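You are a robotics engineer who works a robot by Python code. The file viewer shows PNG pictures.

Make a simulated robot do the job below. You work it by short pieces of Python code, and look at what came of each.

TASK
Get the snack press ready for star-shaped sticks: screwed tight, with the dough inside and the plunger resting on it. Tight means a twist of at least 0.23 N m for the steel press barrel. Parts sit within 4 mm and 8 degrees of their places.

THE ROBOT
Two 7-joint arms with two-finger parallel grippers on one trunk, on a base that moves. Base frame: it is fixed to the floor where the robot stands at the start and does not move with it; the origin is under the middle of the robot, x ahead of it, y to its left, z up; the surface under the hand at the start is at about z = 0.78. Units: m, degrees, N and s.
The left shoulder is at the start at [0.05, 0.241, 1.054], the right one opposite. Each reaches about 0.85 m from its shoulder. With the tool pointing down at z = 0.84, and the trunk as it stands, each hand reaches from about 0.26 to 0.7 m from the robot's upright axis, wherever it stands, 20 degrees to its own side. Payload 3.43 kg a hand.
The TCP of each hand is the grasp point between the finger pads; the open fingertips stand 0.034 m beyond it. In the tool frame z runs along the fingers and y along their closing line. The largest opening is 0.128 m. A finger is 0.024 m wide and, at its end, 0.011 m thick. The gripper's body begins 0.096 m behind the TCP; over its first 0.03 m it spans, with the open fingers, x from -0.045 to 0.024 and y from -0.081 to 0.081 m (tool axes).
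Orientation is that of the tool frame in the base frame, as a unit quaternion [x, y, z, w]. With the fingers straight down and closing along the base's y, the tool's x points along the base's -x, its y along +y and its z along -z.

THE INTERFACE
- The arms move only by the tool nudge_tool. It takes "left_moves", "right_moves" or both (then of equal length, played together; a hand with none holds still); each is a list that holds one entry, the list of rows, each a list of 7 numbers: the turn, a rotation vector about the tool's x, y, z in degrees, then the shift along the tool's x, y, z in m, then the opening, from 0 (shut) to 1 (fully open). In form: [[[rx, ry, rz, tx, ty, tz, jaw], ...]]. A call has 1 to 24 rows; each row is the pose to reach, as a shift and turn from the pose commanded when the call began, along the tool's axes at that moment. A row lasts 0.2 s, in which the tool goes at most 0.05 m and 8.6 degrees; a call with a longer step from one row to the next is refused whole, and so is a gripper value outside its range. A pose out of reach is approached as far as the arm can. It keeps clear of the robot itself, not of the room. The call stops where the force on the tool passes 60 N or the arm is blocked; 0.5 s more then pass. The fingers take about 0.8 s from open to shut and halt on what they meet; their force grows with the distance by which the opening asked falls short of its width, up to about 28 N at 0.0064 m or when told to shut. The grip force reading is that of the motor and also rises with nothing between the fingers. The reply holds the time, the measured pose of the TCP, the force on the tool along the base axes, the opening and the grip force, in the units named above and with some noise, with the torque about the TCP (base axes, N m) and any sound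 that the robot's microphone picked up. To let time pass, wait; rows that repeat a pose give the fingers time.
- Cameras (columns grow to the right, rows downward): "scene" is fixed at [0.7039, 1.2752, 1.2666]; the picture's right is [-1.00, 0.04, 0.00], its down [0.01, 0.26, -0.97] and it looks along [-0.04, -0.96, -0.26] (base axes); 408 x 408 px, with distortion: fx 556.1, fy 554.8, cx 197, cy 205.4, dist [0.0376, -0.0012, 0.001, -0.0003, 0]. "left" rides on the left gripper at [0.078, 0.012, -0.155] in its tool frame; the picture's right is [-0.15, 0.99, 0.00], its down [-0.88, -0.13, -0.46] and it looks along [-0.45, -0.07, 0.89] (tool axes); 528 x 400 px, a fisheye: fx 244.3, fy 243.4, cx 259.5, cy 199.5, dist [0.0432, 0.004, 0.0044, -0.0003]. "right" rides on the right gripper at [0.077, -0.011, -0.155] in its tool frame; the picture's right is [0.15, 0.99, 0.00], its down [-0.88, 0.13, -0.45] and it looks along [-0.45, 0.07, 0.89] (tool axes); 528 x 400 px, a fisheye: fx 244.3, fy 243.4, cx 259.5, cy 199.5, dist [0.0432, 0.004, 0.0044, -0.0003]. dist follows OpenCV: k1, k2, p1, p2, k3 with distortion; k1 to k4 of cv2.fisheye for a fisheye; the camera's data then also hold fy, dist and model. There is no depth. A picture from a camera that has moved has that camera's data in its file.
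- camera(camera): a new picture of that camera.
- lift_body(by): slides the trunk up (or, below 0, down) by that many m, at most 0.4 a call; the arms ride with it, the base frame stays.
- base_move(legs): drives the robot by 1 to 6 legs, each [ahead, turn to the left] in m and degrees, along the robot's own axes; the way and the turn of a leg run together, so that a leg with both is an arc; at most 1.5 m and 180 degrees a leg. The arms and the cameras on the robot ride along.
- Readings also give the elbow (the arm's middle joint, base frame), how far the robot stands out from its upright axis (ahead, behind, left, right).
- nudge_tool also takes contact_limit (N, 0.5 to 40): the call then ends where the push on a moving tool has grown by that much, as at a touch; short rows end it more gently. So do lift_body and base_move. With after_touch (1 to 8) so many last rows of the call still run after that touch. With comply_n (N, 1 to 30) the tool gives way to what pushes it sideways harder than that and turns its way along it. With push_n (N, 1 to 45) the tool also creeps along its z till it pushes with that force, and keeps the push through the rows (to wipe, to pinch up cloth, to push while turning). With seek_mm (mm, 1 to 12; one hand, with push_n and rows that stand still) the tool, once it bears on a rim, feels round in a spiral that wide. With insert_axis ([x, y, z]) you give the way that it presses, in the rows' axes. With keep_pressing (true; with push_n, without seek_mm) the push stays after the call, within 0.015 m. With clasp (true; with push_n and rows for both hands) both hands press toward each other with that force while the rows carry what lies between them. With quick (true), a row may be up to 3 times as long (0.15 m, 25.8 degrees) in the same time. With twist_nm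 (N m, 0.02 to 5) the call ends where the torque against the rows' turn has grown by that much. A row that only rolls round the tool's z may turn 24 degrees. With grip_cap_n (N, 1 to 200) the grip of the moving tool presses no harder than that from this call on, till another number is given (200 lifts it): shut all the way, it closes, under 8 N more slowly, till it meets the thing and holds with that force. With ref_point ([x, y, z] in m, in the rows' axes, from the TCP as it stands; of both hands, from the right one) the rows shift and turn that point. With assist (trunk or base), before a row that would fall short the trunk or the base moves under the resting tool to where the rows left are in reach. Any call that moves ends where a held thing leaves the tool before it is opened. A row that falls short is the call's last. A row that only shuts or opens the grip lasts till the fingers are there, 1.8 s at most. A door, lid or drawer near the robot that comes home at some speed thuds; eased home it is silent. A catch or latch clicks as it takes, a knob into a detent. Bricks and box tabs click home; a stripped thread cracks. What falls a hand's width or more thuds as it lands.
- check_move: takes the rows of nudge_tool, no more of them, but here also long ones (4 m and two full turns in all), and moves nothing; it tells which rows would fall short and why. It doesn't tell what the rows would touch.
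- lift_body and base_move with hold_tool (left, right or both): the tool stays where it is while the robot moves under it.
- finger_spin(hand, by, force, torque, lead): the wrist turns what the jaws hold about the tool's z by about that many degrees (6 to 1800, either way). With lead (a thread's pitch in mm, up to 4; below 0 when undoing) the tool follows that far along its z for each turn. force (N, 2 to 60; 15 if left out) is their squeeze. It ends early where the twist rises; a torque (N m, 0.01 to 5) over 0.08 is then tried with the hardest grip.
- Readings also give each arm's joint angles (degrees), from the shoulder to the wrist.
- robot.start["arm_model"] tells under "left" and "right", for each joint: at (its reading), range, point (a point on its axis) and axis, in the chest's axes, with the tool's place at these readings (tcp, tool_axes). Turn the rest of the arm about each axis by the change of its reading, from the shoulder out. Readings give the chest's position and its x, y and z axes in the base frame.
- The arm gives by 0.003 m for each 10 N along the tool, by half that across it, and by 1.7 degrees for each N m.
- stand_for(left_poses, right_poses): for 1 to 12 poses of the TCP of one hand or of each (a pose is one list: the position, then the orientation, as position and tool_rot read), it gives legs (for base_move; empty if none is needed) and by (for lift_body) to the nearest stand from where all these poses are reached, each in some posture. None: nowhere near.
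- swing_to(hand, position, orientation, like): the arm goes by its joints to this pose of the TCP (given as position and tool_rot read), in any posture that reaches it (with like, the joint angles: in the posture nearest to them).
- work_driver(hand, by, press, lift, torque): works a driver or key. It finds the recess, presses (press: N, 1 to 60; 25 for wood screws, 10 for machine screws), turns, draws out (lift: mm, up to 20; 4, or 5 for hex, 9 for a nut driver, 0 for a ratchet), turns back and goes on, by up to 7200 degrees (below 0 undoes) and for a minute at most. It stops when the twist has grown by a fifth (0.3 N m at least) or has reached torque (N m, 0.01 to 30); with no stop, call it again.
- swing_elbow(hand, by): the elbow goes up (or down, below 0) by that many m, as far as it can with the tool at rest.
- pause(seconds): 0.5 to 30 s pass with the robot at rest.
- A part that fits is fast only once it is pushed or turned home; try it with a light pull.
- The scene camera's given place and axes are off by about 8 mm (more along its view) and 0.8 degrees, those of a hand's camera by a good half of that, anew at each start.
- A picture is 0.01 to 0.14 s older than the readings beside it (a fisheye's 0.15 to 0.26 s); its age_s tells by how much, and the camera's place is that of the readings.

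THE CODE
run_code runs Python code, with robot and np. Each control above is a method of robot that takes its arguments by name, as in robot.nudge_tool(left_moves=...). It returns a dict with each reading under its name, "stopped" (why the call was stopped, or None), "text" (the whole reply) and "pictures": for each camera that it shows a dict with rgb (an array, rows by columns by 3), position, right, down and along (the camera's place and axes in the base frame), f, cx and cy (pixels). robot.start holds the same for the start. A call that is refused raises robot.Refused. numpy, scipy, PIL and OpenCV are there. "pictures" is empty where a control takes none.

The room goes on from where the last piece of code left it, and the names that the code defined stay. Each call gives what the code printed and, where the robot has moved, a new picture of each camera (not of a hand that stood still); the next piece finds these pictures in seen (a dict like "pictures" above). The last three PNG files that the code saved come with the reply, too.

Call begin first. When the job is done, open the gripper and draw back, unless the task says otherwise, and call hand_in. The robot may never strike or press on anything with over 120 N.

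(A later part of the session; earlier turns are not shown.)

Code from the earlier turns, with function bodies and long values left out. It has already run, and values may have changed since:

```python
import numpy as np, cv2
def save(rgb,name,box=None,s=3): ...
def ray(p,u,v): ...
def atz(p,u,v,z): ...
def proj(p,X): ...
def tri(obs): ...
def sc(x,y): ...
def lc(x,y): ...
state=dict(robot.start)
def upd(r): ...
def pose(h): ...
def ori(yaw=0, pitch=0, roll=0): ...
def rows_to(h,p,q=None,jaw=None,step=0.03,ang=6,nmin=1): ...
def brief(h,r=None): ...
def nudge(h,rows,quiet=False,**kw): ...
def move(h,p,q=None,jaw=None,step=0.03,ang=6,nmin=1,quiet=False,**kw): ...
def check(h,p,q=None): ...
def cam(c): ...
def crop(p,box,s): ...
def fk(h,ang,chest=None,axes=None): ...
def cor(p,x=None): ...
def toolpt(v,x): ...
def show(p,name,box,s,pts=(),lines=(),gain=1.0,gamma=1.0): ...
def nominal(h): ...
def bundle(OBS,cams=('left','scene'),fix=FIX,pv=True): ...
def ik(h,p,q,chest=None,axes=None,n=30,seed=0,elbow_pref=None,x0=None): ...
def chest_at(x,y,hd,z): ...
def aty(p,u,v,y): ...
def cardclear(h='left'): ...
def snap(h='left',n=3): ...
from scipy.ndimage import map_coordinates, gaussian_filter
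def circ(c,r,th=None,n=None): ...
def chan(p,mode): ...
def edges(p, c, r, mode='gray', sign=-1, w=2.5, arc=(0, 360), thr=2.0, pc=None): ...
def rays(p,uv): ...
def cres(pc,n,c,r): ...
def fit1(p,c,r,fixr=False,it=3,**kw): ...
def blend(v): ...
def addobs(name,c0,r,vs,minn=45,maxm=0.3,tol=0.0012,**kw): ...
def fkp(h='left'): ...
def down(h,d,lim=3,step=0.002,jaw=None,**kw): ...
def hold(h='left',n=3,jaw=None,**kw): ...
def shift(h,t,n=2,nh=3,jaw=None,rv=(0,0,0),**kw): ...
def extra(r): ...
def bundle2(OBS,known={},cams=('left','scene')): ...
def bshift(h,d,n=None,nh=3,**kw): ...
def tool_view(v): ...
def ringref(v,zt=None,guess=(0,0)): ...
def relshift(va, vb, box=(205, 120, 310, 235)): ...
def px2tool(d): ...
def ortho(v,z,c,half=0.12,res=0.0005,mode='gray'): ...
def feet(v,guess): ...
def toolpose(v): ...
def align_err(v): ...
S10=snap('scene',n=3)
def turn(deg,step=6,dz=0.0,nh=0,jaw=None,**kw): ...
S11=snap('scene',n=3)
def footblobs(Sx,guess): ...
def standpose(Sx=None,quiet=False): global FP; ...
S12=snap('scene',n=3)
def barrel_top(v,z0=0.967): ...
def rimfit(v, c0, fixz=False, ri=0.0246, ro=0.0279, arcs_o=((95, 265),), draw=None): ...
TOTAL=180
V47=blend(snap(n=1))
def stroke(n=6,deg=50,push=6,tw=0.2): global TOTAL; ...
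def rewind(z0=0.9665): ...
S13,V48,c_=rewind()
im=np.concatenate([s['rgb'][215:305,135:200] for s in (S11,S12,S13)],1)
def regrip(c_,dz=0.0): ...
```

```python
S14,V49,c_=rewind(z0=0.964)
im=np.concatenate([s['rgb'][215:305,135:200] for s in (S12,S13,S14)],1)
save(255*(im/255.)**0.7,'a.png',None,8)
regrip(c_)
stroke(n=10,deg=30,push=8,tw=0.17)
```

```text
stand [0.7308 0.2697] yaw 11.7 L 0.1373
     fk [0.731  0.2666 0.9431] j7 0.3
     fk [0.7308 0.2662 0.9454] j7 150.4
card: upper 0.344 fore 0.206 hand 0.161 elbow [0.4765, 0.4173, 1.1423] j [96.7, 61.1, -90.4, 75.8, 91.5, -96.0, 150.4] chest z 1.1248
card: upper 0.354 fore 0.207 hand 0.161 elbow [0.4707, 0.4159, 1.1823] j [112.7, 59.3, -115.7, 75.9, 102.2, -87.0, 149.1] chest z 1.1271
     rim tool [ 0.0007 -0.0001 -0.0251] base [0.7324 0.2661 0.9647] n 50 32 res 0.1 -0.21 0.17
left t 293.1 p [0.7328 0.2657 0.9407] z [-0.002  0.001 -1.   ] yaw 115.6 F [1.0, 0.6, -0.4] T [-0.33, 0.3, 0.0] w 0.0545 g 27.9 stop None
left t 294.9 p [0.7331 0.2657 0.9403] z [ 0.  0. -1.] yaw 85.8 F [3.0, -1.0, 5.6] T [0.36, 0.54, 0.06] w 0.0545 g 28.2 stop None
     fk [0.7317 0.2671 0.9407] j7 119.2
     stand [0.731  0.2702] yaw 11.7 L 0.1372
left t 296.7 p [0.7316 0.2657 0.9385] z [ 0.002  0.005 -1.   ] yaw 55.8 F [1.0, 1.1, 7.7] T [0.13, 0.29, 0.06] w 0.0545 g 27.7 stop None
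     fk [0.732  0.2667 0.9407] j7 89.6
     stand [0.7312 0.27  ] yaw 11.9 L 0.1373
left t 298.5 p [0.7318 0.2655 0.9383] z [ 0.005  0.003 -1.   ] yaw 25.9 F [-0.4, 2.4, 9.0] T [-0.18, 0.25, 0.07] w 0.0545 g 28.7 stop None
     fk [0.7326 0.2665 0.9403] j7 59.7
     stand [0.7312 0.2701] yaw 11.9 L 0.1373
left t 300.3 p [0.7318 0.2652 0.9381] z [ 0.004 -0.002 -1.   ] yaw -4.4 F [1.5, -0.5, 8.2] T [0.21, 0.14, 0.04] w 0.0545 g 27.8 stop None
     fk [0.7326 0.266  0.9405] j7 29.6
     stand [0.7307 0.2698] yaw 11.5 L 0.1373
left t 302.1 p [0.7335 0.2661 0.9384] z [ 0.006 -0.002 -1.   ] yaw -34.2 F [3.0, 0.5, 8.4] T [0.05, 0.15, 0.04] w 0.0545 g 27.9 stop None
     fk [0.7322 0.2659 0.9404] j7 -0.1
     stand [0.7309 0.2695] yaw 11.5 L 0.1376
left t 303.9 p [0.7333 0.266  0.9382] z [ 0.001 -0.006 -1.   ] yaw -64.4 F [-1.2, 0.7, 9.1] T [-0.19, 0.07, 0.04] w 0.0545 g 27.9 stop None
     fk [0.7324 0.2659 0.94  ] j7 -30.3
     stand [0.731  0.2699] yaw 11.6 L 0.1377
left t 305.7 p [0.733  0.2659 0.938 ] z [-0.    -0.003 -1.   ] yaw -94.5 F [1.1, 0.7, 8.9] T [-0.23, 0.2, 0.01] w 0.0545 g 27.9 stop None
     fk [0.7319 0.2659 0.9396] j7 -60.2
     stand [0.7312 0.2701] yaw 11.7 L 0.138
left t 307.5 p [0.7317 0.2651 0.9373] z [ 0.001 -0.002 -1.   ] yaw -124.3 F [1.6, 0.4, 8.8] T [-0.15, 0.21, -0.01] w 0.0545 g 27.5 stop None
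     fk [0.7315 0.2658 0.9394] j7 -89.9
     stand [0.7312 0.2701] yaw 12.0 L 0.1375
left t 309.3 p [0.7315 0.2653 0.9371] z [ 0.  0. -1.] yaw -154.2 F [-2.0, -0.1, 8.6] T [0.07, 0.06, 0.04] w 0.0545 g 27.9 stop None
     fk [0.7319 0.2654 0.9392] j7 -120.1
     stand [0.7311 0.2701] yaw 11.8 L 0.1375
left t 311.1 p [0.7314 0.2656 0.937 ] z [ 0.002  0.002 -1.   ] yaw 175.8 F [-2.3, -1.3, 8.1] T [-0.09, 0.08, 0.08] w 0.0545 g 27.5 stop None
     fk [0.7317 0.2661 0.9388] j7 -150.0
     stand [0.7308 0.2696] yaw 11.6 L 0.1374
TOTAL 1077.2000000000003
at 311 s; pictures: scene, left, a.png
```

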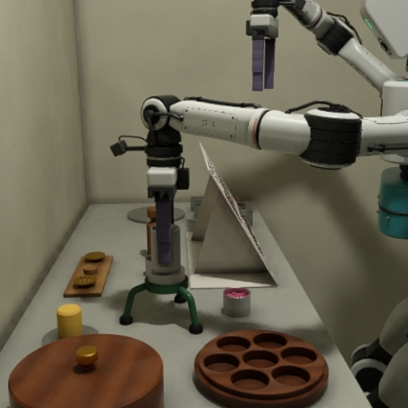

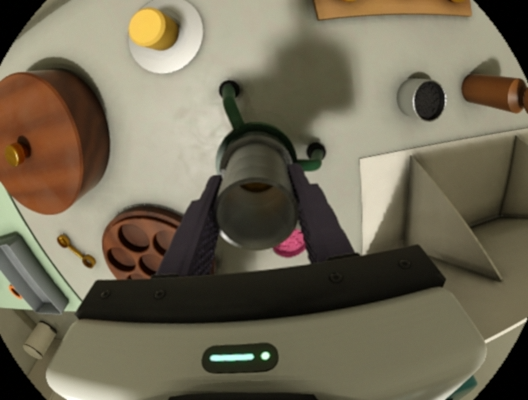

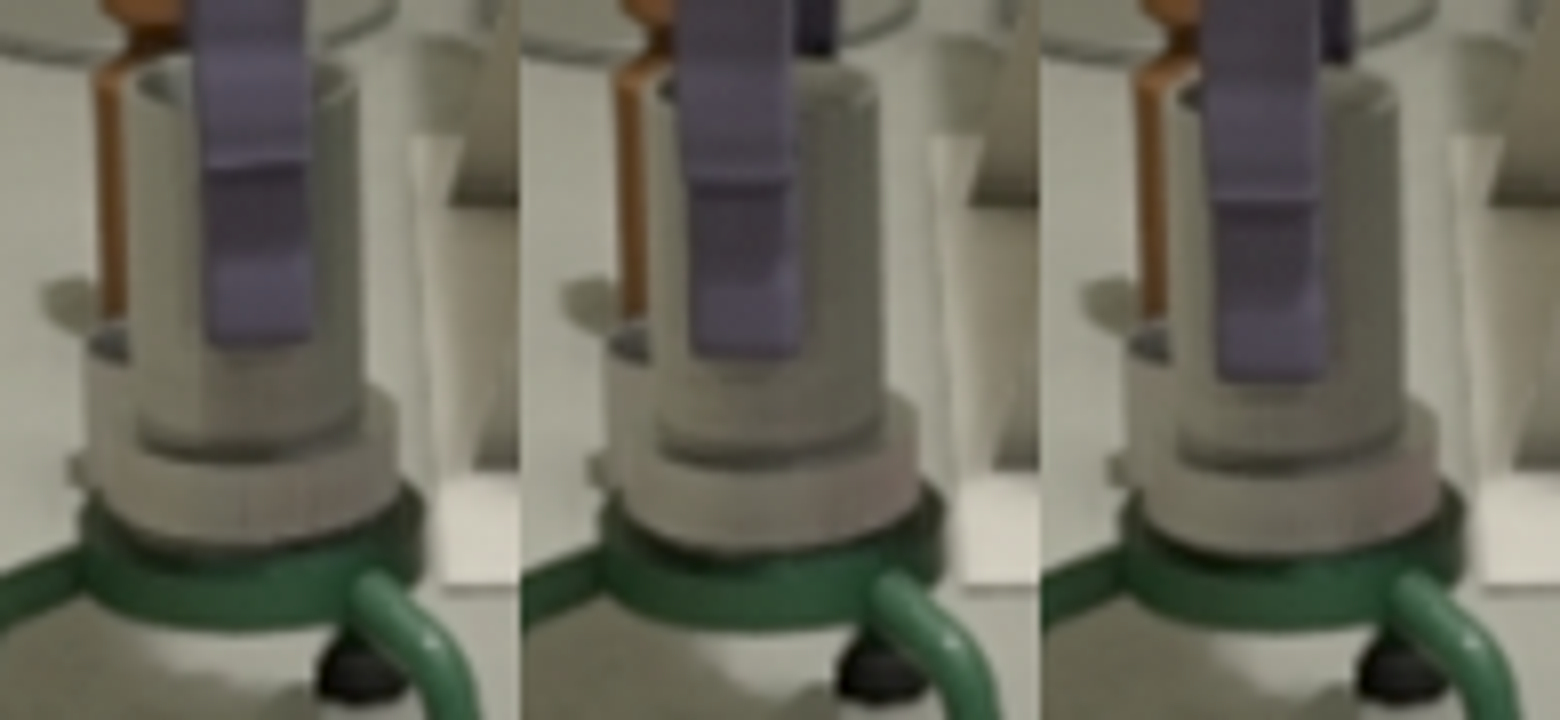

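```python
def collar(Sx):
    g=Sx['rgb'].astype(float).mean(2)[:,163:171].mean(1); y=np.arange(266,300,0.05); v=map_coordinates(gaussian_filter(g,0.4),[y],order=3); d=np.gradient(v,y)
    def pk(a,b,s): m=(y>a)&(y<b); return y[m][np.argmax(s*d[m])]
    top,bot,ring=pk(269,278,1),pk(279,288,-1),pk(290,298,1)
    print('     collar top %.2f bottom %.2f ring bottom %.2f  gap(mm) %.1f'%(top,bot,ring,(ring-bot)*2.05))
S15,V50,c_=rewind(z0=0.963)
for s in (S10,S11,S12,S13,S14,S15): collar(s)
im=np.concatenate([s['rgb'][215:305,135:200] for s in (S11,S14,S15)],1)
save(255*(im/255.)**0.7,'a.png',None,8)
```

```text
stand [0.7307 0.2697] yaw 11.5 L 0.1374
     fk [0.7314 0.266  0.9395] j7 0.3
     fk [0.7315 0.2664 0.9373] j7 149.6
card: upper 0.345 fore 0.204 hand 0.161 elbow [0.4747, 0.4179, 1.1428] j [97.4, 61.1, -93.0, 75.6, 92.5, -94.2, 149.6] chest z 1.1257
card: upper 0.353 fore 0.203 hand 0.161 elbow [0.4707, 0.4128, 1.1869] j [112.4, 59.1, -117.0, 75.7, 102.7, -85.5, 148.6] chest z 1.1284
     rim tool [ 0.0006  0.0003 -0.0308] base [0.7324 0.2657 0.9634] n 48 31 res 0.14 -0.27 0.27
     collar top 271.80 bottom 281.50 ring bottom 293.50  gap(mm) 24.6
     collar top 271.45 bottom 281.40 ring bottom 293.05  gap(mm) 23.9
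     collar top 272.65 bottom 282.40 ring bottom 293.75  gap(mm) 23.3
     collar top 273.50 bottom 282.90 ring bottom 293.75  gap(mm) 22.2
     collar top 274.35 bottom 283.55 ring bottom 293.75  gap(mm) 20.9
     collar top 275.35 bottom 284.35 ring bottom 293.75  gap(mm) 19.3
at 323 s; pictures: scene, left, a.png
```

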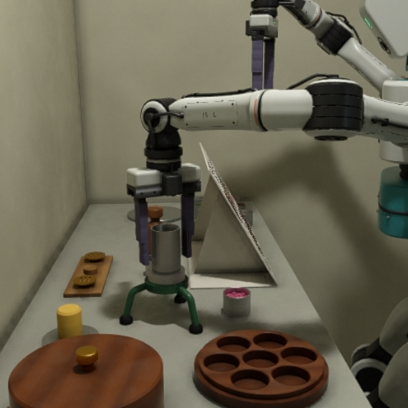

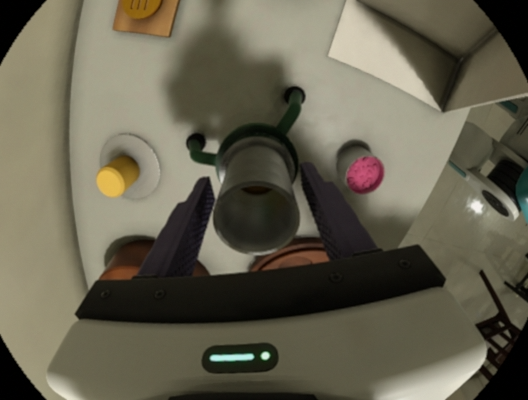

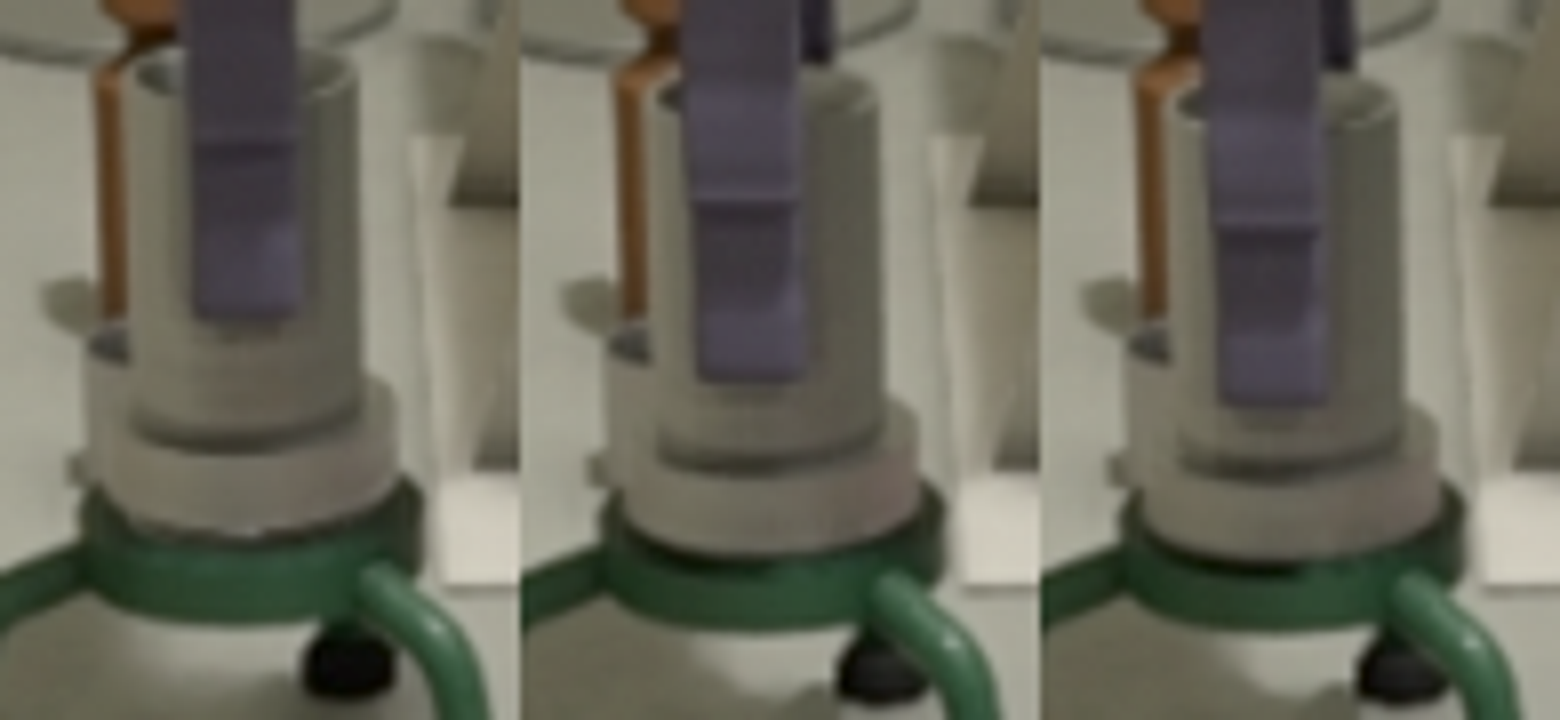

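```python
regrip(c_,dz=-0.012)
stroke(n=10,deg=30,push=12,tw=0.17)
```

```text
left t 326.7 p [0.7311 0.2653 0.9438] z [ 0.002 -0.001 -1.   ] yaw 115.3 F [1.1, 0.3, 0.0] T [0.01, 0.01, -0.01] w 0.0542 g 28.3 stop None
left t 328.7 p [0.7311 0.2653 0.9436] z [-0.001 -0.001 -1.   ] yaw 85.2 F [1.6, 1.4, 13.4] T [0.12, 0.21, 0.04] w 0.0542 g 27.2 stop None
     fk [0.7322 0.2662 0.9444] j7 118.5
     stand [0.7311 0.2702] yaw 11.8 L 0.1372
left t 330.5 p [0.731  0.2653 0.9434] z [ 0.  0. -1.] yaw 55.5 F [3.3, 2.2, 12.0] T [0.15, 0.49, 0.08] w 0.0542 g 28.0 stop None
     fk [0.7321 0.2659 0.9448] j7 89.0
     stand [0.7312 0.2701] yaw 11.9 L 0.1373
left t 332.3 p [0.7322 0.2646 0.945 ] z [ 0.002  0.    -1.   ] yaw 25.8 F [2.5, 2.0, 11.4] T [0.1, 0.4, 0.05] w 0.0542 g 28.2 stop None
     fk [0.7318 0.2662 0.9445] j7 59.5
     stand [0.7312 0.2701] yaw 11.8 L 0.1373
left t 334.1 p [0.7322 0.2646 0.9448] z [ 0.004 -0.002 -1.   ] yaw -4.7 F [0.2, 2.2, 13.1] T [0.09, 0.18, 0.05] w 0.0544 g 27.9 stop None
     fk [0.7319 0.2662 0.9436] j7 29.3
     stand [0.731  0.2698] yaw 11.6 L 0.1373
left t 335.9 p [0.7322 0.2647 0.9446] z [ 0.003 -0.003 -1.   ] yaw -34.2 F [0.4, 2.6, 12.7] T [0.02, 0.17, 0.06] w 0.0544 g 27.6 stop None
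     fk [0.7318 0.2665 0.9433] j7 -0.3
     stand [0.731  0.2697] yaw 11.6 L 0.1377
left t 337.7 p [0.7323 0.2648 0.9445] z [ 0.002 -0.001 -1.   ] yaw -64.7 F [0.1, 3.0, 12.2] T [0.14, 0.19, 0.04] w 0.0544 g 27.5 stop None
     fk [0.7324 0.266  0.9442] j7 -30.8
     stand [0.7308 0.2699] yaw 11.5 L 0.1376
left t 339.5 p [0.7324 0.2652 0.9428] z [ 0.001 -0.001 -1.   ] yaw -94.5 F [1.8, 3.7, 13.2] T [-0.29, 0.37, -0.03] w 0.0544 g 27.5 stop None
     fk [0.7322 0.2664 0.9438] j7 -60.5
     stand [0.7314 0.27  ] yaw 11.9 L 0.1376
left t 341.3 p [0.7324 0.2652 0.9426] z [ 0.001 -0.002 -1.   ] yaw -124.6 F [2.3, 2.1, 12.4] T [0.17, 0.44, 0.04] w 0.0544 g 27.6 stop None
     fk [0.732  0.2665 0.9433] j7 -90.5
     stand [0.7312 0.2701] yaw 12.0 L 0.1374
left t 343.1 p [0.7325 0.2652 0.9424] z [ 0.002  0.    -1.   ] yaw -154.2 F [1.9, 2.2, 12.9] T [0.09, 0.38, 0.04] w 0.0544 g 28.0 stop None
     fk [0.7321 0.2664 0.9428] j7 -120.1
     stand [0.731 0.27 ] yaw 11.8 L 0.1374
left t 344.9 p [0.733  0.2648 0.9436] z [ 0.008 -0.    -1.   ] yaw 175.4 F [4.0, 1.7, 12.1] T [0.07, 0.19, -0.02] w 0.0544 g 27.7 stop None
     fk [0.7321 0.2661 0.9428] j7 -150.2
     stand [0.7309 0.2699] yaw 11.7 L 0.1373
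TOTAL 1375.9
at 345 s; pictures: scene, left
```

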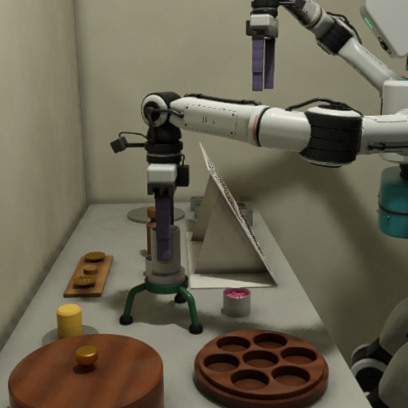

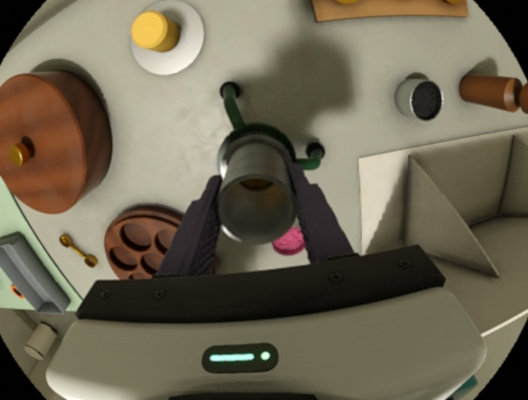

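```python
S16,V51,c_=rewind(z0=0.9615)
for s in (S14,S15,S16): collar(s)
im=np.concatenate([s['rgb'][215:305,135:200] for s in (S11,S15,S16)],1)
save(255*(im/255.)**0.7,'a.png',None,8)
regrip(c_,dz=-0.006)
stroke(n=10,deg=30,push=12,tw=0.17)
```

```text
stand [0.7307 0.2697] yaw 11.5 L 0.1374
     fk [0.7313 0.2661 0.9357] j7 0.3
     fk [0.7314 0.2652 0.9384] j7 150.6
card: upper 0.345 fore 0.204 hand 0.16 elbow [0.475, 0.4177, 1.1488] j [97.7, 61.2, -93.2, 76.3, 92.2, -94.0, 150.6] chest z 1.1292
card: upper 0.355 fore 0.204 hand 0.159 elbow [0.4694, 0.4127, 1.188] j [112.7, 59.2, -116.4, 76.3, 102.1, -86.2, 149.4] chest z 1.1291
     rim tool [-0.0004 -0.0008 -0.0249] base [0.7322 0.266  0.9616] n 54 30 res 0.09 -0.26 0.14
     collar top 274.35 bottom 283.55 ring bottom 293.75  gap(mm) 20.9
     collar top 275.35 bottom 284.35 ring bottom 293.75  gap(mm) 19.3
     collar top 276.25 bottom 283.50 ring bottom 293.70  gap(mm) 20.9
left t 359.9 p [0.7328 0.2658 0.9434] z [ 0.002 -0.001 -1.   ] yaw 115.3 F [1.8, -0.2, -0.3] T [-0.04, 0.29, -0.04] w 0.0547 g 27.7 stop None
left t 361.7 p [0.7329 0.2658 0.9429] z [ 0.001 -0.001 -1.   ] yaw 85.7 F [2.7, 0.8, 9.8] T [-0.16, 0.43, 0.05] w 0.0546 g 27.5 stop None
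     fk [0.732  0.2664 0.9427] j7 119.1
     stand [0.731  0.2701] yaw 11.7 L 0.1373
left t 363.2 p [0.7321 0.2647 0.9408] z [ 0.001 -0.002 -1.   ] yaw 67.6 F [-3.2, 0.6, 1.5] T [-0.11, -0.44, -0.25] w 0.0546 g 27.6 stop stopped in row 5 (left hand): the torque grew by the amount asked; the commanded pose is now the measured one
     fk [0.7316 0.2663 0.9428] j7 101.1
     stand [0.731  0.2702] yaw 11.7 L 0.1374
break
TOTAL 1423.4
at 363 s; pictures: scene, left, a.png
```

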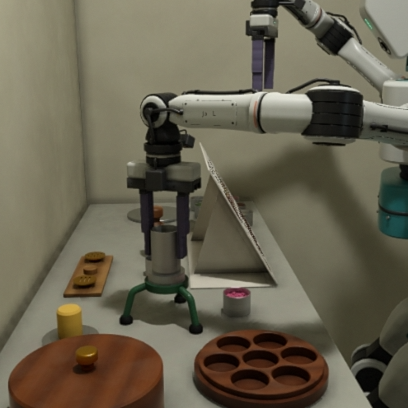

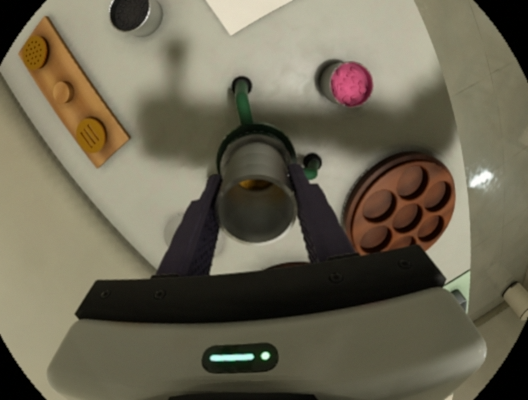

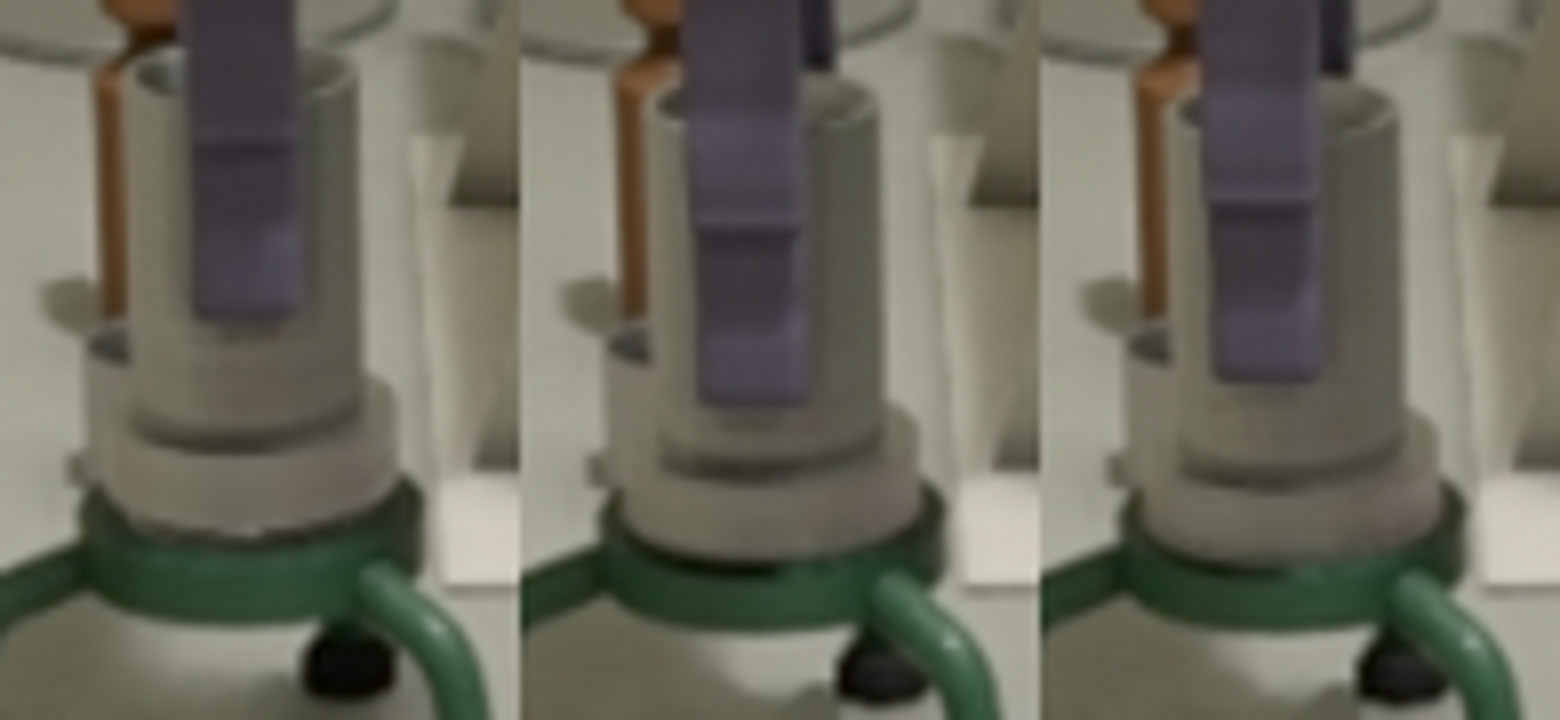

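```python
def tq(n=4):
    T=[];F=[]
    for i in range(n):
        r=upd(robot.pause(seconds=0.5)); T.append(r['left_torque']);F.append(r['left_wrist_force']); extra(r)
    T=np.array(T); print('     Tz',T[:,2],'Txy',T[:,:2].mean(0).round(2),'F',np.mean(F,0).round(1),'j7',state['left_joint angles'][6]); return T[:,2].mean()
tq(5)
hold('left',8,push_n=20,keep_pressing=True); tq(3)
for i in range(5):
    r=turn(2,step=1,push_n=20,nh=2,keep_pressing=True); t=tq(3); c_,an=standpose()
    if t>0.3 or r['stopped'] or abs(an-11.7)>1.5: break
```

```text
Tz [-0.15 -0.23 -0.11 -0.21 -0.02] Txy [ 0.02 -0.07] F [-2.5  0.5  1.9] j7 101.4
left t 367.7 p [0.7326 0.2648 0.9395] z [ 0.001 -0.002 -1.   ] yaw 67.8 F [-5.4, 4.1, 18.5] T [-0.07, -0.42, -0.03] w 0.0547 g 27.4 stop None
     Tz [-0.01  0.01 -0.15] Txy [0.24 0.37] F [-3.5  2.8 18.4] j7 101.4
left t 370.3 p [0.7319 0.2648 0.9359] z [ 0.001  0.003 -1.   ] yaw 66.3 F [-4.2, 2.3, 21.9] T [0.15, 0.68, 0.05] w 0.0542 g 26.7 stop None
     fk [0.7328 0.2659 0.9354] j7 99.8
     Tz [ 0.04 -0.03 -0.02] Txy [0.17 0.18] F [-4.1  1.4 18. ] j7 99.6
     stand [0.7311 0.27  ] yaw 11.7 L 0.1373
left t 372.8 p [0.731  0.2648 0.9329] z [ 0.  0. -1.] yaw 64.3 F [-5.2, 1.4, 19.7] T [0.22, -0.06, 0.0] w 0.0543 g 26.6 stop None
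     fk [0.7329 0.2655 0.9323] j7 97.8
     Tz [-0.02 -0.12 -0.18] Txy [-0.01 -0.15] F [-4.7  2.1 17.1] j7 97.5
     stand [0.731  0.2701] yaw 11.5 L 0.1375
left t 375.6 p [0.7323 0.2654 0.9297] z [ 0.002  0.001 -1.   ] yaw 62.3 F [-4.4, 2.3, 20.2] T [0.0, 0.32, 0.03] w 0.0542 g 26.8 stop None
     fk [0.7329 0.2656 0.9287] j7 96.0
     Tz [-0.05 -0.08 -0.06] Txy [0.02 0.25] F [-4.5  2.5 19.9] j7 95.9
     stand [0.7312 0.2698] yaw 11.9 L 0.1371
left t 378.2 p [0.731  0.2641 0.9277] z [ 0.003 -0.001 -1.   ] yaw 60.3 F [-4.3, 1.8, 19.8] T [0.04, 0.29, 0.04] w 0.0542 g 25.9 stop None
     fk [0.7326 0.2657 0.9273] j7 93.7
     Tz [ 0.04 -0.04 -0.02] Txy [0.07 0.3 ] F [-4.6  2.1 20.4] j7 93.6
     stand [0.7311 0.2701] yaw 11.6 L 0.1374
left t 380.7 p [0.7315 0.2645 0.9266] z [ 0.002  0.001 -1.   ] yaw 58.6 F [-4.1, 1.3, 20.5] T [0.06, 0.27, 0.16] w 0.0537 g 25.4 stop None
     fk [0.7327 0.2656 0.9261] j7 92.3
     Tz [0.18 0.16 0.11] Txy [0.08 0.22] F [-5.2  1.3 21.1] j7 92.2
     stand [0.731 0.27 ] yaw 11.5 L 0.1374
at 382 s; pictures: scene, left
```

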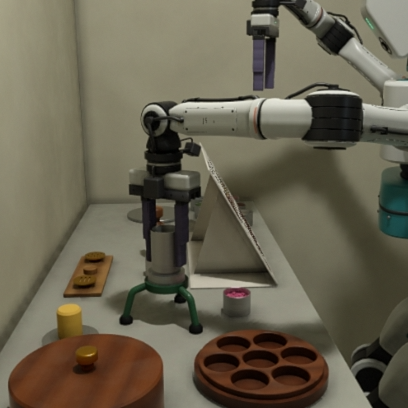

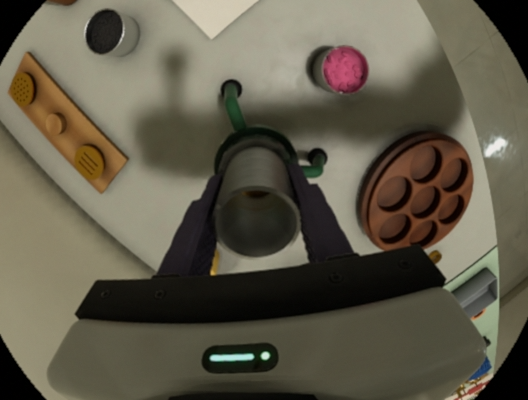

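```python
hold('left',1,jaw=0.066/0.128); hold('left',3)
S17=snap('scene',n=3); standpose(S17); collar(S17)
V52=blend(snap(n=2)); c_=rimfit(V52,[0,0,toolpose(V52)[0][2]-0.961],draw='a.png')
show(S17,'b.png',(125,195,205,305),9,gamma=0.8)
```

```text
left t 383.2 p [0.7335 0.2651 0.9146] z [ 0.001  0.003 -1.   ] yaw 58.0 F [-0.1, -0.2, -0.4] T [-0.01, 0.03, 0.0] w 0.0659 g 0.1 stop None
left t 383.9 p [0.7332 0.265  0.915 ] z [-0.001  0.002 -1.   ] yaw 57.9 F [-1.4, -0.4, 0.2] T [0.0, -0.01, 0.01] w 0.0659 g 0.1 stop None
     stand [0.7311 0.2699] yaw 11.6 L 0.1374
     collar top 276.35 bottom 283.45 ring bottom 293.70  gap(mm) 21.0
     rim tool [ 0.0005  0.0009 -0.0468] base [0.7322 0.2652 0.9617] n 70 24 res 0.06 -0.62 0.23
at 386 s; pictures: scene, left, a.png, b.png
```

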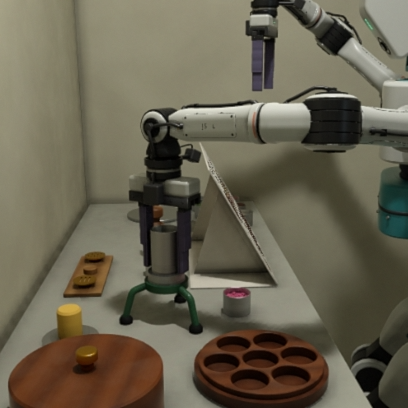

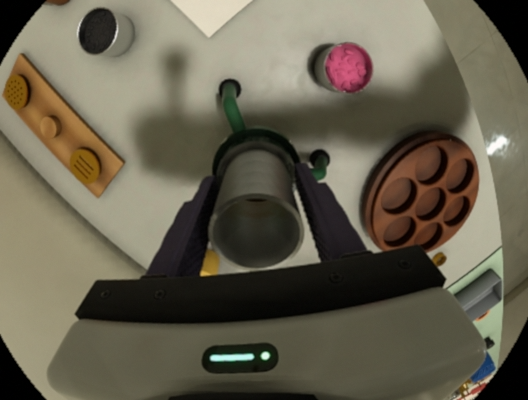

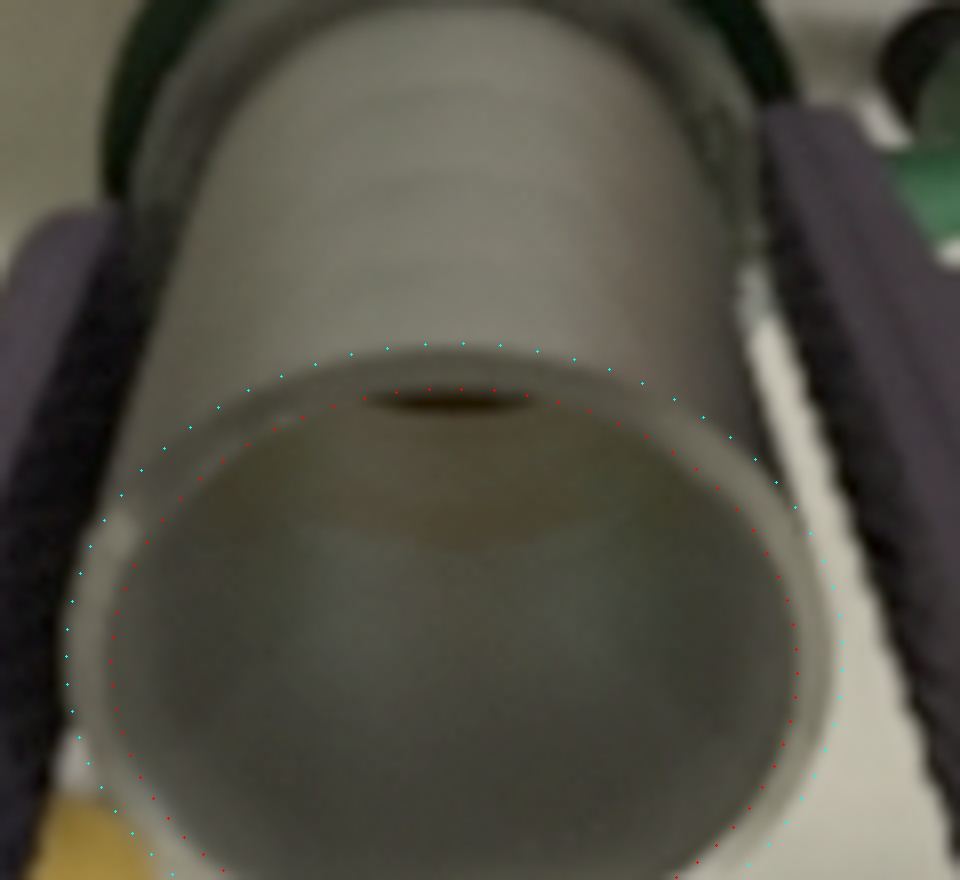

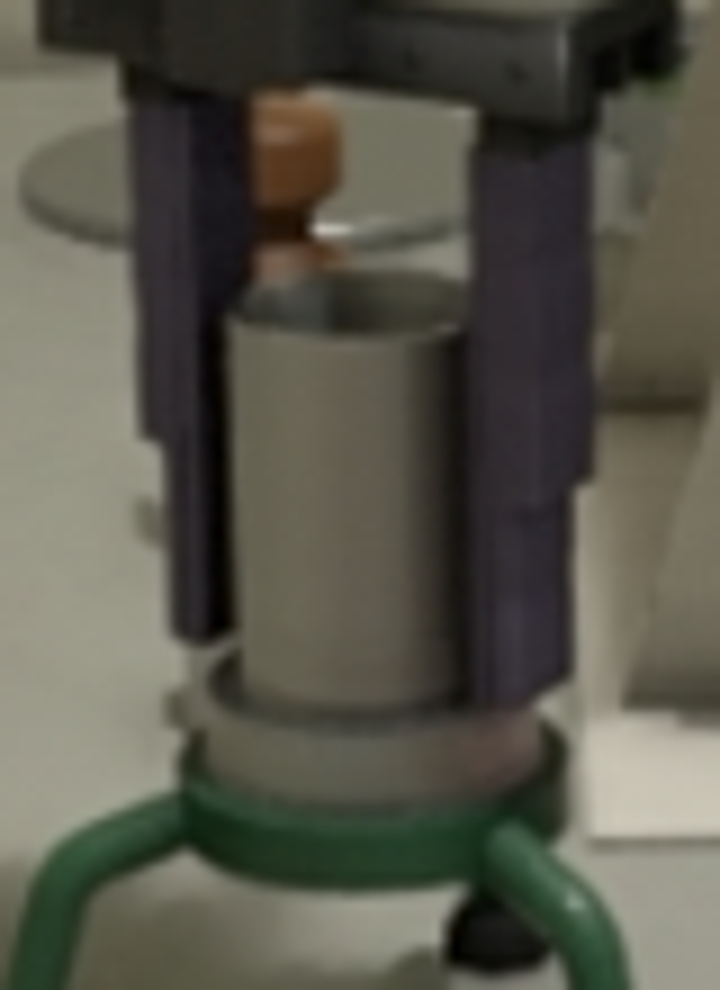

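```python
shift('left',[0.0,0.0005,-0.002],n=1,nh=2)
hold('left',1,jaw=0.0); hold('left',3)
for i in range(3):
    hold('left',10,push_n=16,keep_pressing=True); print(fkp()[0])
tq(3)
for i in range(6):
    r=turn(2,step=1,push_n=16,nh=2,keep_pressing=True); t=tq(3); c_,an=standpose()
    if t>0.3 or r['stopped'] or abs(an-11.7)>1.5: break
```

```text
left t 387.1 p [0.7319 0.2646 0.9155] z [ 0.003  0.004 -1.   ] yaw 58.0 F [0.4, 0.1, 0.1] T [0.04, 0.0, 0.02] w 0.0659 g 0.1 stop None
left t 388.3 p [0.7325 0.2659 0.9177] z [ 0.002  0.001 -1.   ] yaw 58.2 F [0.4, -0.6, 0.3] T [0.11, -0.01, -0.04] w 0.0537 g 27.8 stop None
left t 389.0 p [0.7325 0.2659 0.9177] z [ 0.002  0.001 -1.   ] yaw 58.2 F [-0.2, 0.8, 1.0] T [-0.25, 0.11, -0.12] w 0.0537 g 27.4 stop None
left t 391.2 p [0.7325 0.2659 0.9176] z [ 0.002  0.001 -1.   ] yaw 58.2 F [0.0, 2.8, 16.2] T [0.0, 0.29, -0.02] w 0.0537 g 28.1 stop None
[0.7334 0.2673 0.9171]
left t 393.4 p [0.7325 0.2659 0.9176] z [ 0.003  0.004 -1.   ] yaw 58.2 F [-0.7, 2.9, 15.0] T [0.22, 0.17, 0.1] w 0.0537 g 28.1 stop None
[0.733  0.2669 0.917 ]
left t 395.6 p [0.7325 0.2658 0.9176] z [ 0.003  0.004 -1.   ] yaw 58.2 F [-0.3, 3.5, 15.8] T [0.0, 0.32, 0.08] w 0.0537 g 28.4 stop None
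[0.7329 0.2675 0.917 ]
     Tz [0.01 0.11 0.04] Txy [0.16 0.19] F [-0.8  2.8 15.6] j7 91.8
left t 398.1 p [0.7325 0.2658 0.9176] z [ 0.004  0.005 -1.   ] yaw 56.6 F [-1.5, 2.9, 16.3] T [0.08, 0.3, 0.32] w 0.0537 g 28.6 stop None
     fk [0.7332 0.2669 0.9169] j7 90.3
     Tz [0.3  0.29 0.17] Txy [0.08 0.25] F [-1.2  3.4 15.6] j7 90.2
     stand [0.7311 0.2697] yaw 11.7 L 0.1373
left t 400.6 p [0.7325 0.2658 0.9176] z [ 0.002  0.001 -1.   ] yaw 54.9 F [-0.9, 3.5, 17.0] T [0.19, 0.32, 0.33] w 0.0537 g 28.0 stop None
     fk [0.7333 0.2669 0.9173] j7 88.6
     Tz [0.34 0.32 0.29] Txy [0.2 0.2] F [-1.   3.4 17.1] j7 88.4
     stand [0.7312 0.27  ] yaw 11.7 L 0.1372
at 402 s; pictures: scene, left
```

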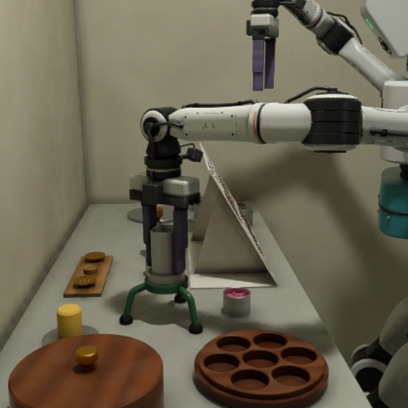

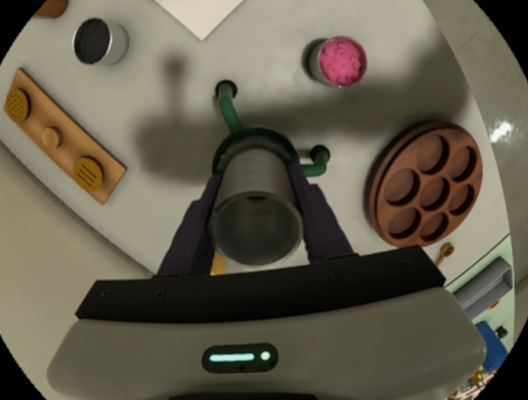

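```python
for i in range(4):
    r=turn(1.5,step=0.75,push_n=16,nh=2,keep_pressing=True); t=tq(5); c_,an=standpose()
    if t>0.38 or r['stopped'] or abs(an-11.7)>1.5: break
```

```text
left t 403.1 p [0.7325 0.2658 0.9176] z [ 0.004  0.002 -1.   ] yaw 53.4 F [-0.7, 2.5, 13.4] T [0.25, 0.24, 0.34] w 0.0537 g 27.8 stop None
     fk [0.7334 0.2661 0.9174] j7 87.1
     Tz [0.33 0.15 0.26 0.32 0.36] Txy [0.18 0.22] F [-1.2  3.2 15.4] j7 86.9
     stand [0.7312 0.2696] yaw 11.8 L 0.1373
left t 406.6 p [0.7326 0.2657 0.9176] z [ 0.001  0.003 -1.   ] yaw 51.7 F [-1.8, 3.2, 15.5] T [0.08, 0.29, 0.32] w 0.0537 g 28.2 stop None
     fk [0.7328 0.2666 0.9163] j7 85.5
     Tz [0.37 0.24 0.34 0.38 0.31] Txy [0.15 0.24] F [-1.4  3.1 14.9] j7 85.3
     stand [0.7311 0.2698] yaw 11.6 L 0.1374
left t 410.1 p [0.7326 0.2657 0.9176] z [ 0.001  0.003 -1.   ] yaw 50.2 F [-0.4, 3.8, 16.4] T [0.1, 0.32, 0.29] w 0.0537 g 27.9 stop None
     fk [0.7335 0.2667 0.9167] j7 83.9
     Tz [0.4  0.22 0.18 0.2  0.28] Txy [0.05 0.3 ] F [-1.2  3.3 17.1] j7 83.8
     stand [0.731  0.2697] yaw 11.6 L 0.1373
left t 413.6 p [0.7326 0.2657 0.9176] z [ 0.001  0.003 -1.   ] yaw 48.8 F [-0.2, 2.8, 14.7] T [-0.02, 0.34, 0.43] w 0.0537 g 28.3 stop None
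     fk [0.7332 0.2669 0.9167] j7 82.6
     Tz [0.39 0.41 0.26 0.2  0.23] Txy [0.09 0.25] F [-1.3  3.  15.5] j7 82.4
     stand [0.7313 0.2699] yaw 11.7 L 0.1372
at 416 s; pictures: scene, left
```

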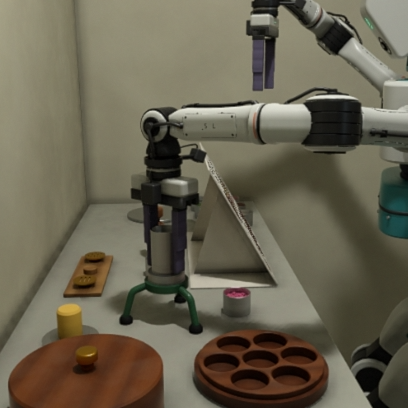

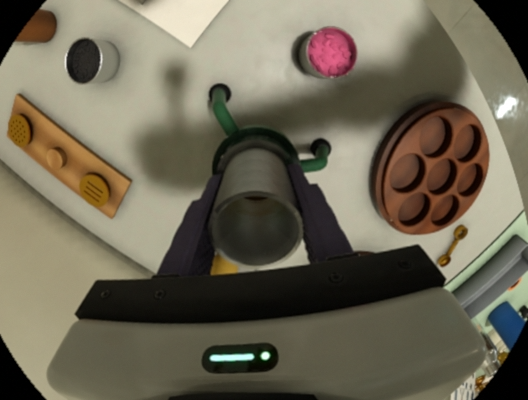

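```python
t=tq(12); print('mean',t)
Va=cam('left')
r=turn(4,step=1,push_n=16,nh=1,keep_pressing=True); t=tq(12); print('mean',t); standpose()
Vb=cam('left')
im=np.concatenate([Va['rgb'][120:280,190:325],Vb['rgb'][120:280,190:325]],1)
save(255*(im/255.)**0.7,'a.png',None,5)
```

```text
Tz [0.22 0.2  0.29 0.29 0.32 0.28 0.29 0.25 0.29 0.42 0.4  0.32] Txy [0.22 0.16] F [-1.2  2.6 15.5] j7 82.4
mean 0.2975
left t 423.5 p [0.7327 0.2656 0.9176] z [ 0.003  0.003 -1.   ] yaw 44.8 F [-0.6, 3.5, 15.5] T [0.06, 0.36, 0.4] w 0.0537 g 28.0 stop None
     fk [0.7331 0.2666 0.9167] j7 78.6
     Tz [0.24 0.42 0.24 0.18 0.18 0.27 0.3  0.41 0.37 0.41 0.32 0.36] Txy [0.09 0.24] F [-0.8  2.9 15.8] j7 78.4
mean 0.3083333333333333
     stand [0.7311 0.2698] yaw 11.3 L 0.1375
at 430 s; pictures: scene, left, a.png
```

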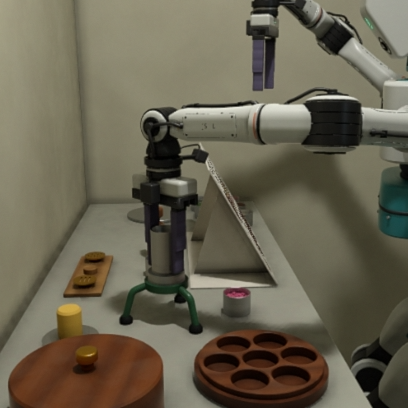

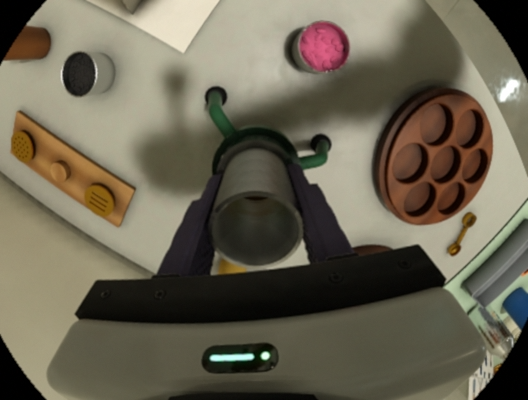

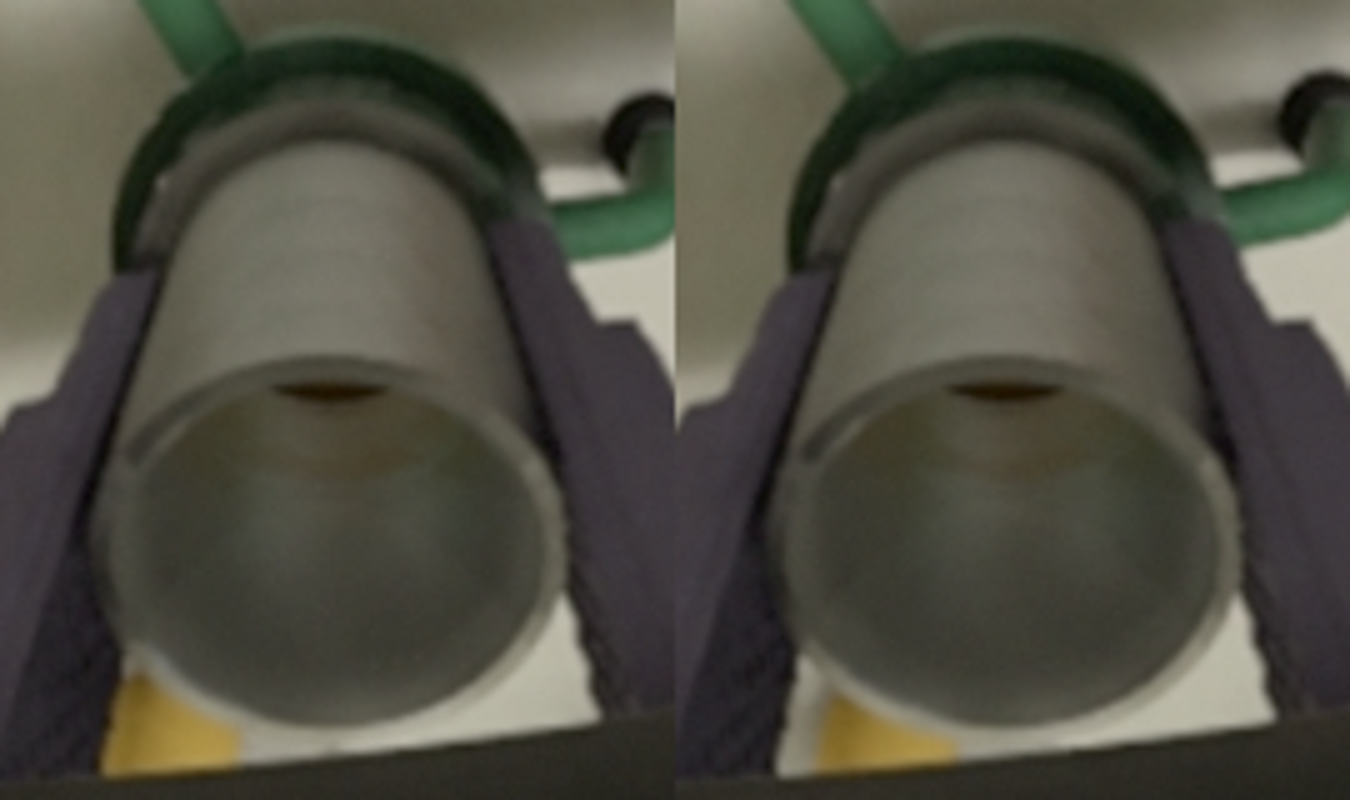

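```python
def avgcam(c='left',n=8): return np.mean([robot.camera(camera=c)['pictures'][c]['rgb'].astype(float) for i in range(n)],0)
IA=avgcam(); SA=avgcam('scene')
hold('left',8,push_n=24,keep_pressing=True)
for i in range(3):
    r=turn(4,step=1,push_n=24,nh=1,keep_pressing=True); t=tq(8); print('mean',t); c_,an=standpose()
    if t>0.37 or r['stopped'] or abs(an-11.6)>1.5: break
IB=avgcam(); SB=avgcam('scene')
def hp(I,s=2.5): g=I.mean(2); return np.clip(128+25*(gaussian_filter(g,0.5)-gaussian_filter(g,s)),0,255)
im=np.concatenate([hp(IA)[125:210,205:305],hp(IB)[125:210,205:305]],1)
save(np.repeat(im[...,None],3,2),'a.png',None,7)
im=np.concatenate([hp(SA)[235:295,140:195],hp(SB)[235:295,140:195]],1)
save(np.repeat(im[...,None],3,2),'b.png',None,12)
```

```text
left t 431.4 p [0.7327 0.2655 0.9172] z [ 0.003  0.003 -1.   ] yaw 44.7 F [-1.0, 4.5, 24.4] T [0.21, 0.37, 0.27] w 0.0537 g 28.2 stop None
left t 432.7 p [0.7336 0.2644 0.9143] z [-0.002 -0.001 -1.   ] yaw 41.1 F [-0.4, 0.7, 22.9] T [0.96, 1.14, 0.77] w 0.0542 g 27.6 stop None
     fk [0.7337 0.2664 0.9138] j7 74.7
     Tz [0.52 0.42 0.42 0.55 0.3  0.29 0.51 0.57] Txy [0.19 0.35] F [-1.8  2.3 23.8] j7 74.6
mean 0.4475
     stand [0.7311 0.2692] yaw 11.1 L 0.1375
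at 437 s; pictures: scene, left, a.png, b.png
```

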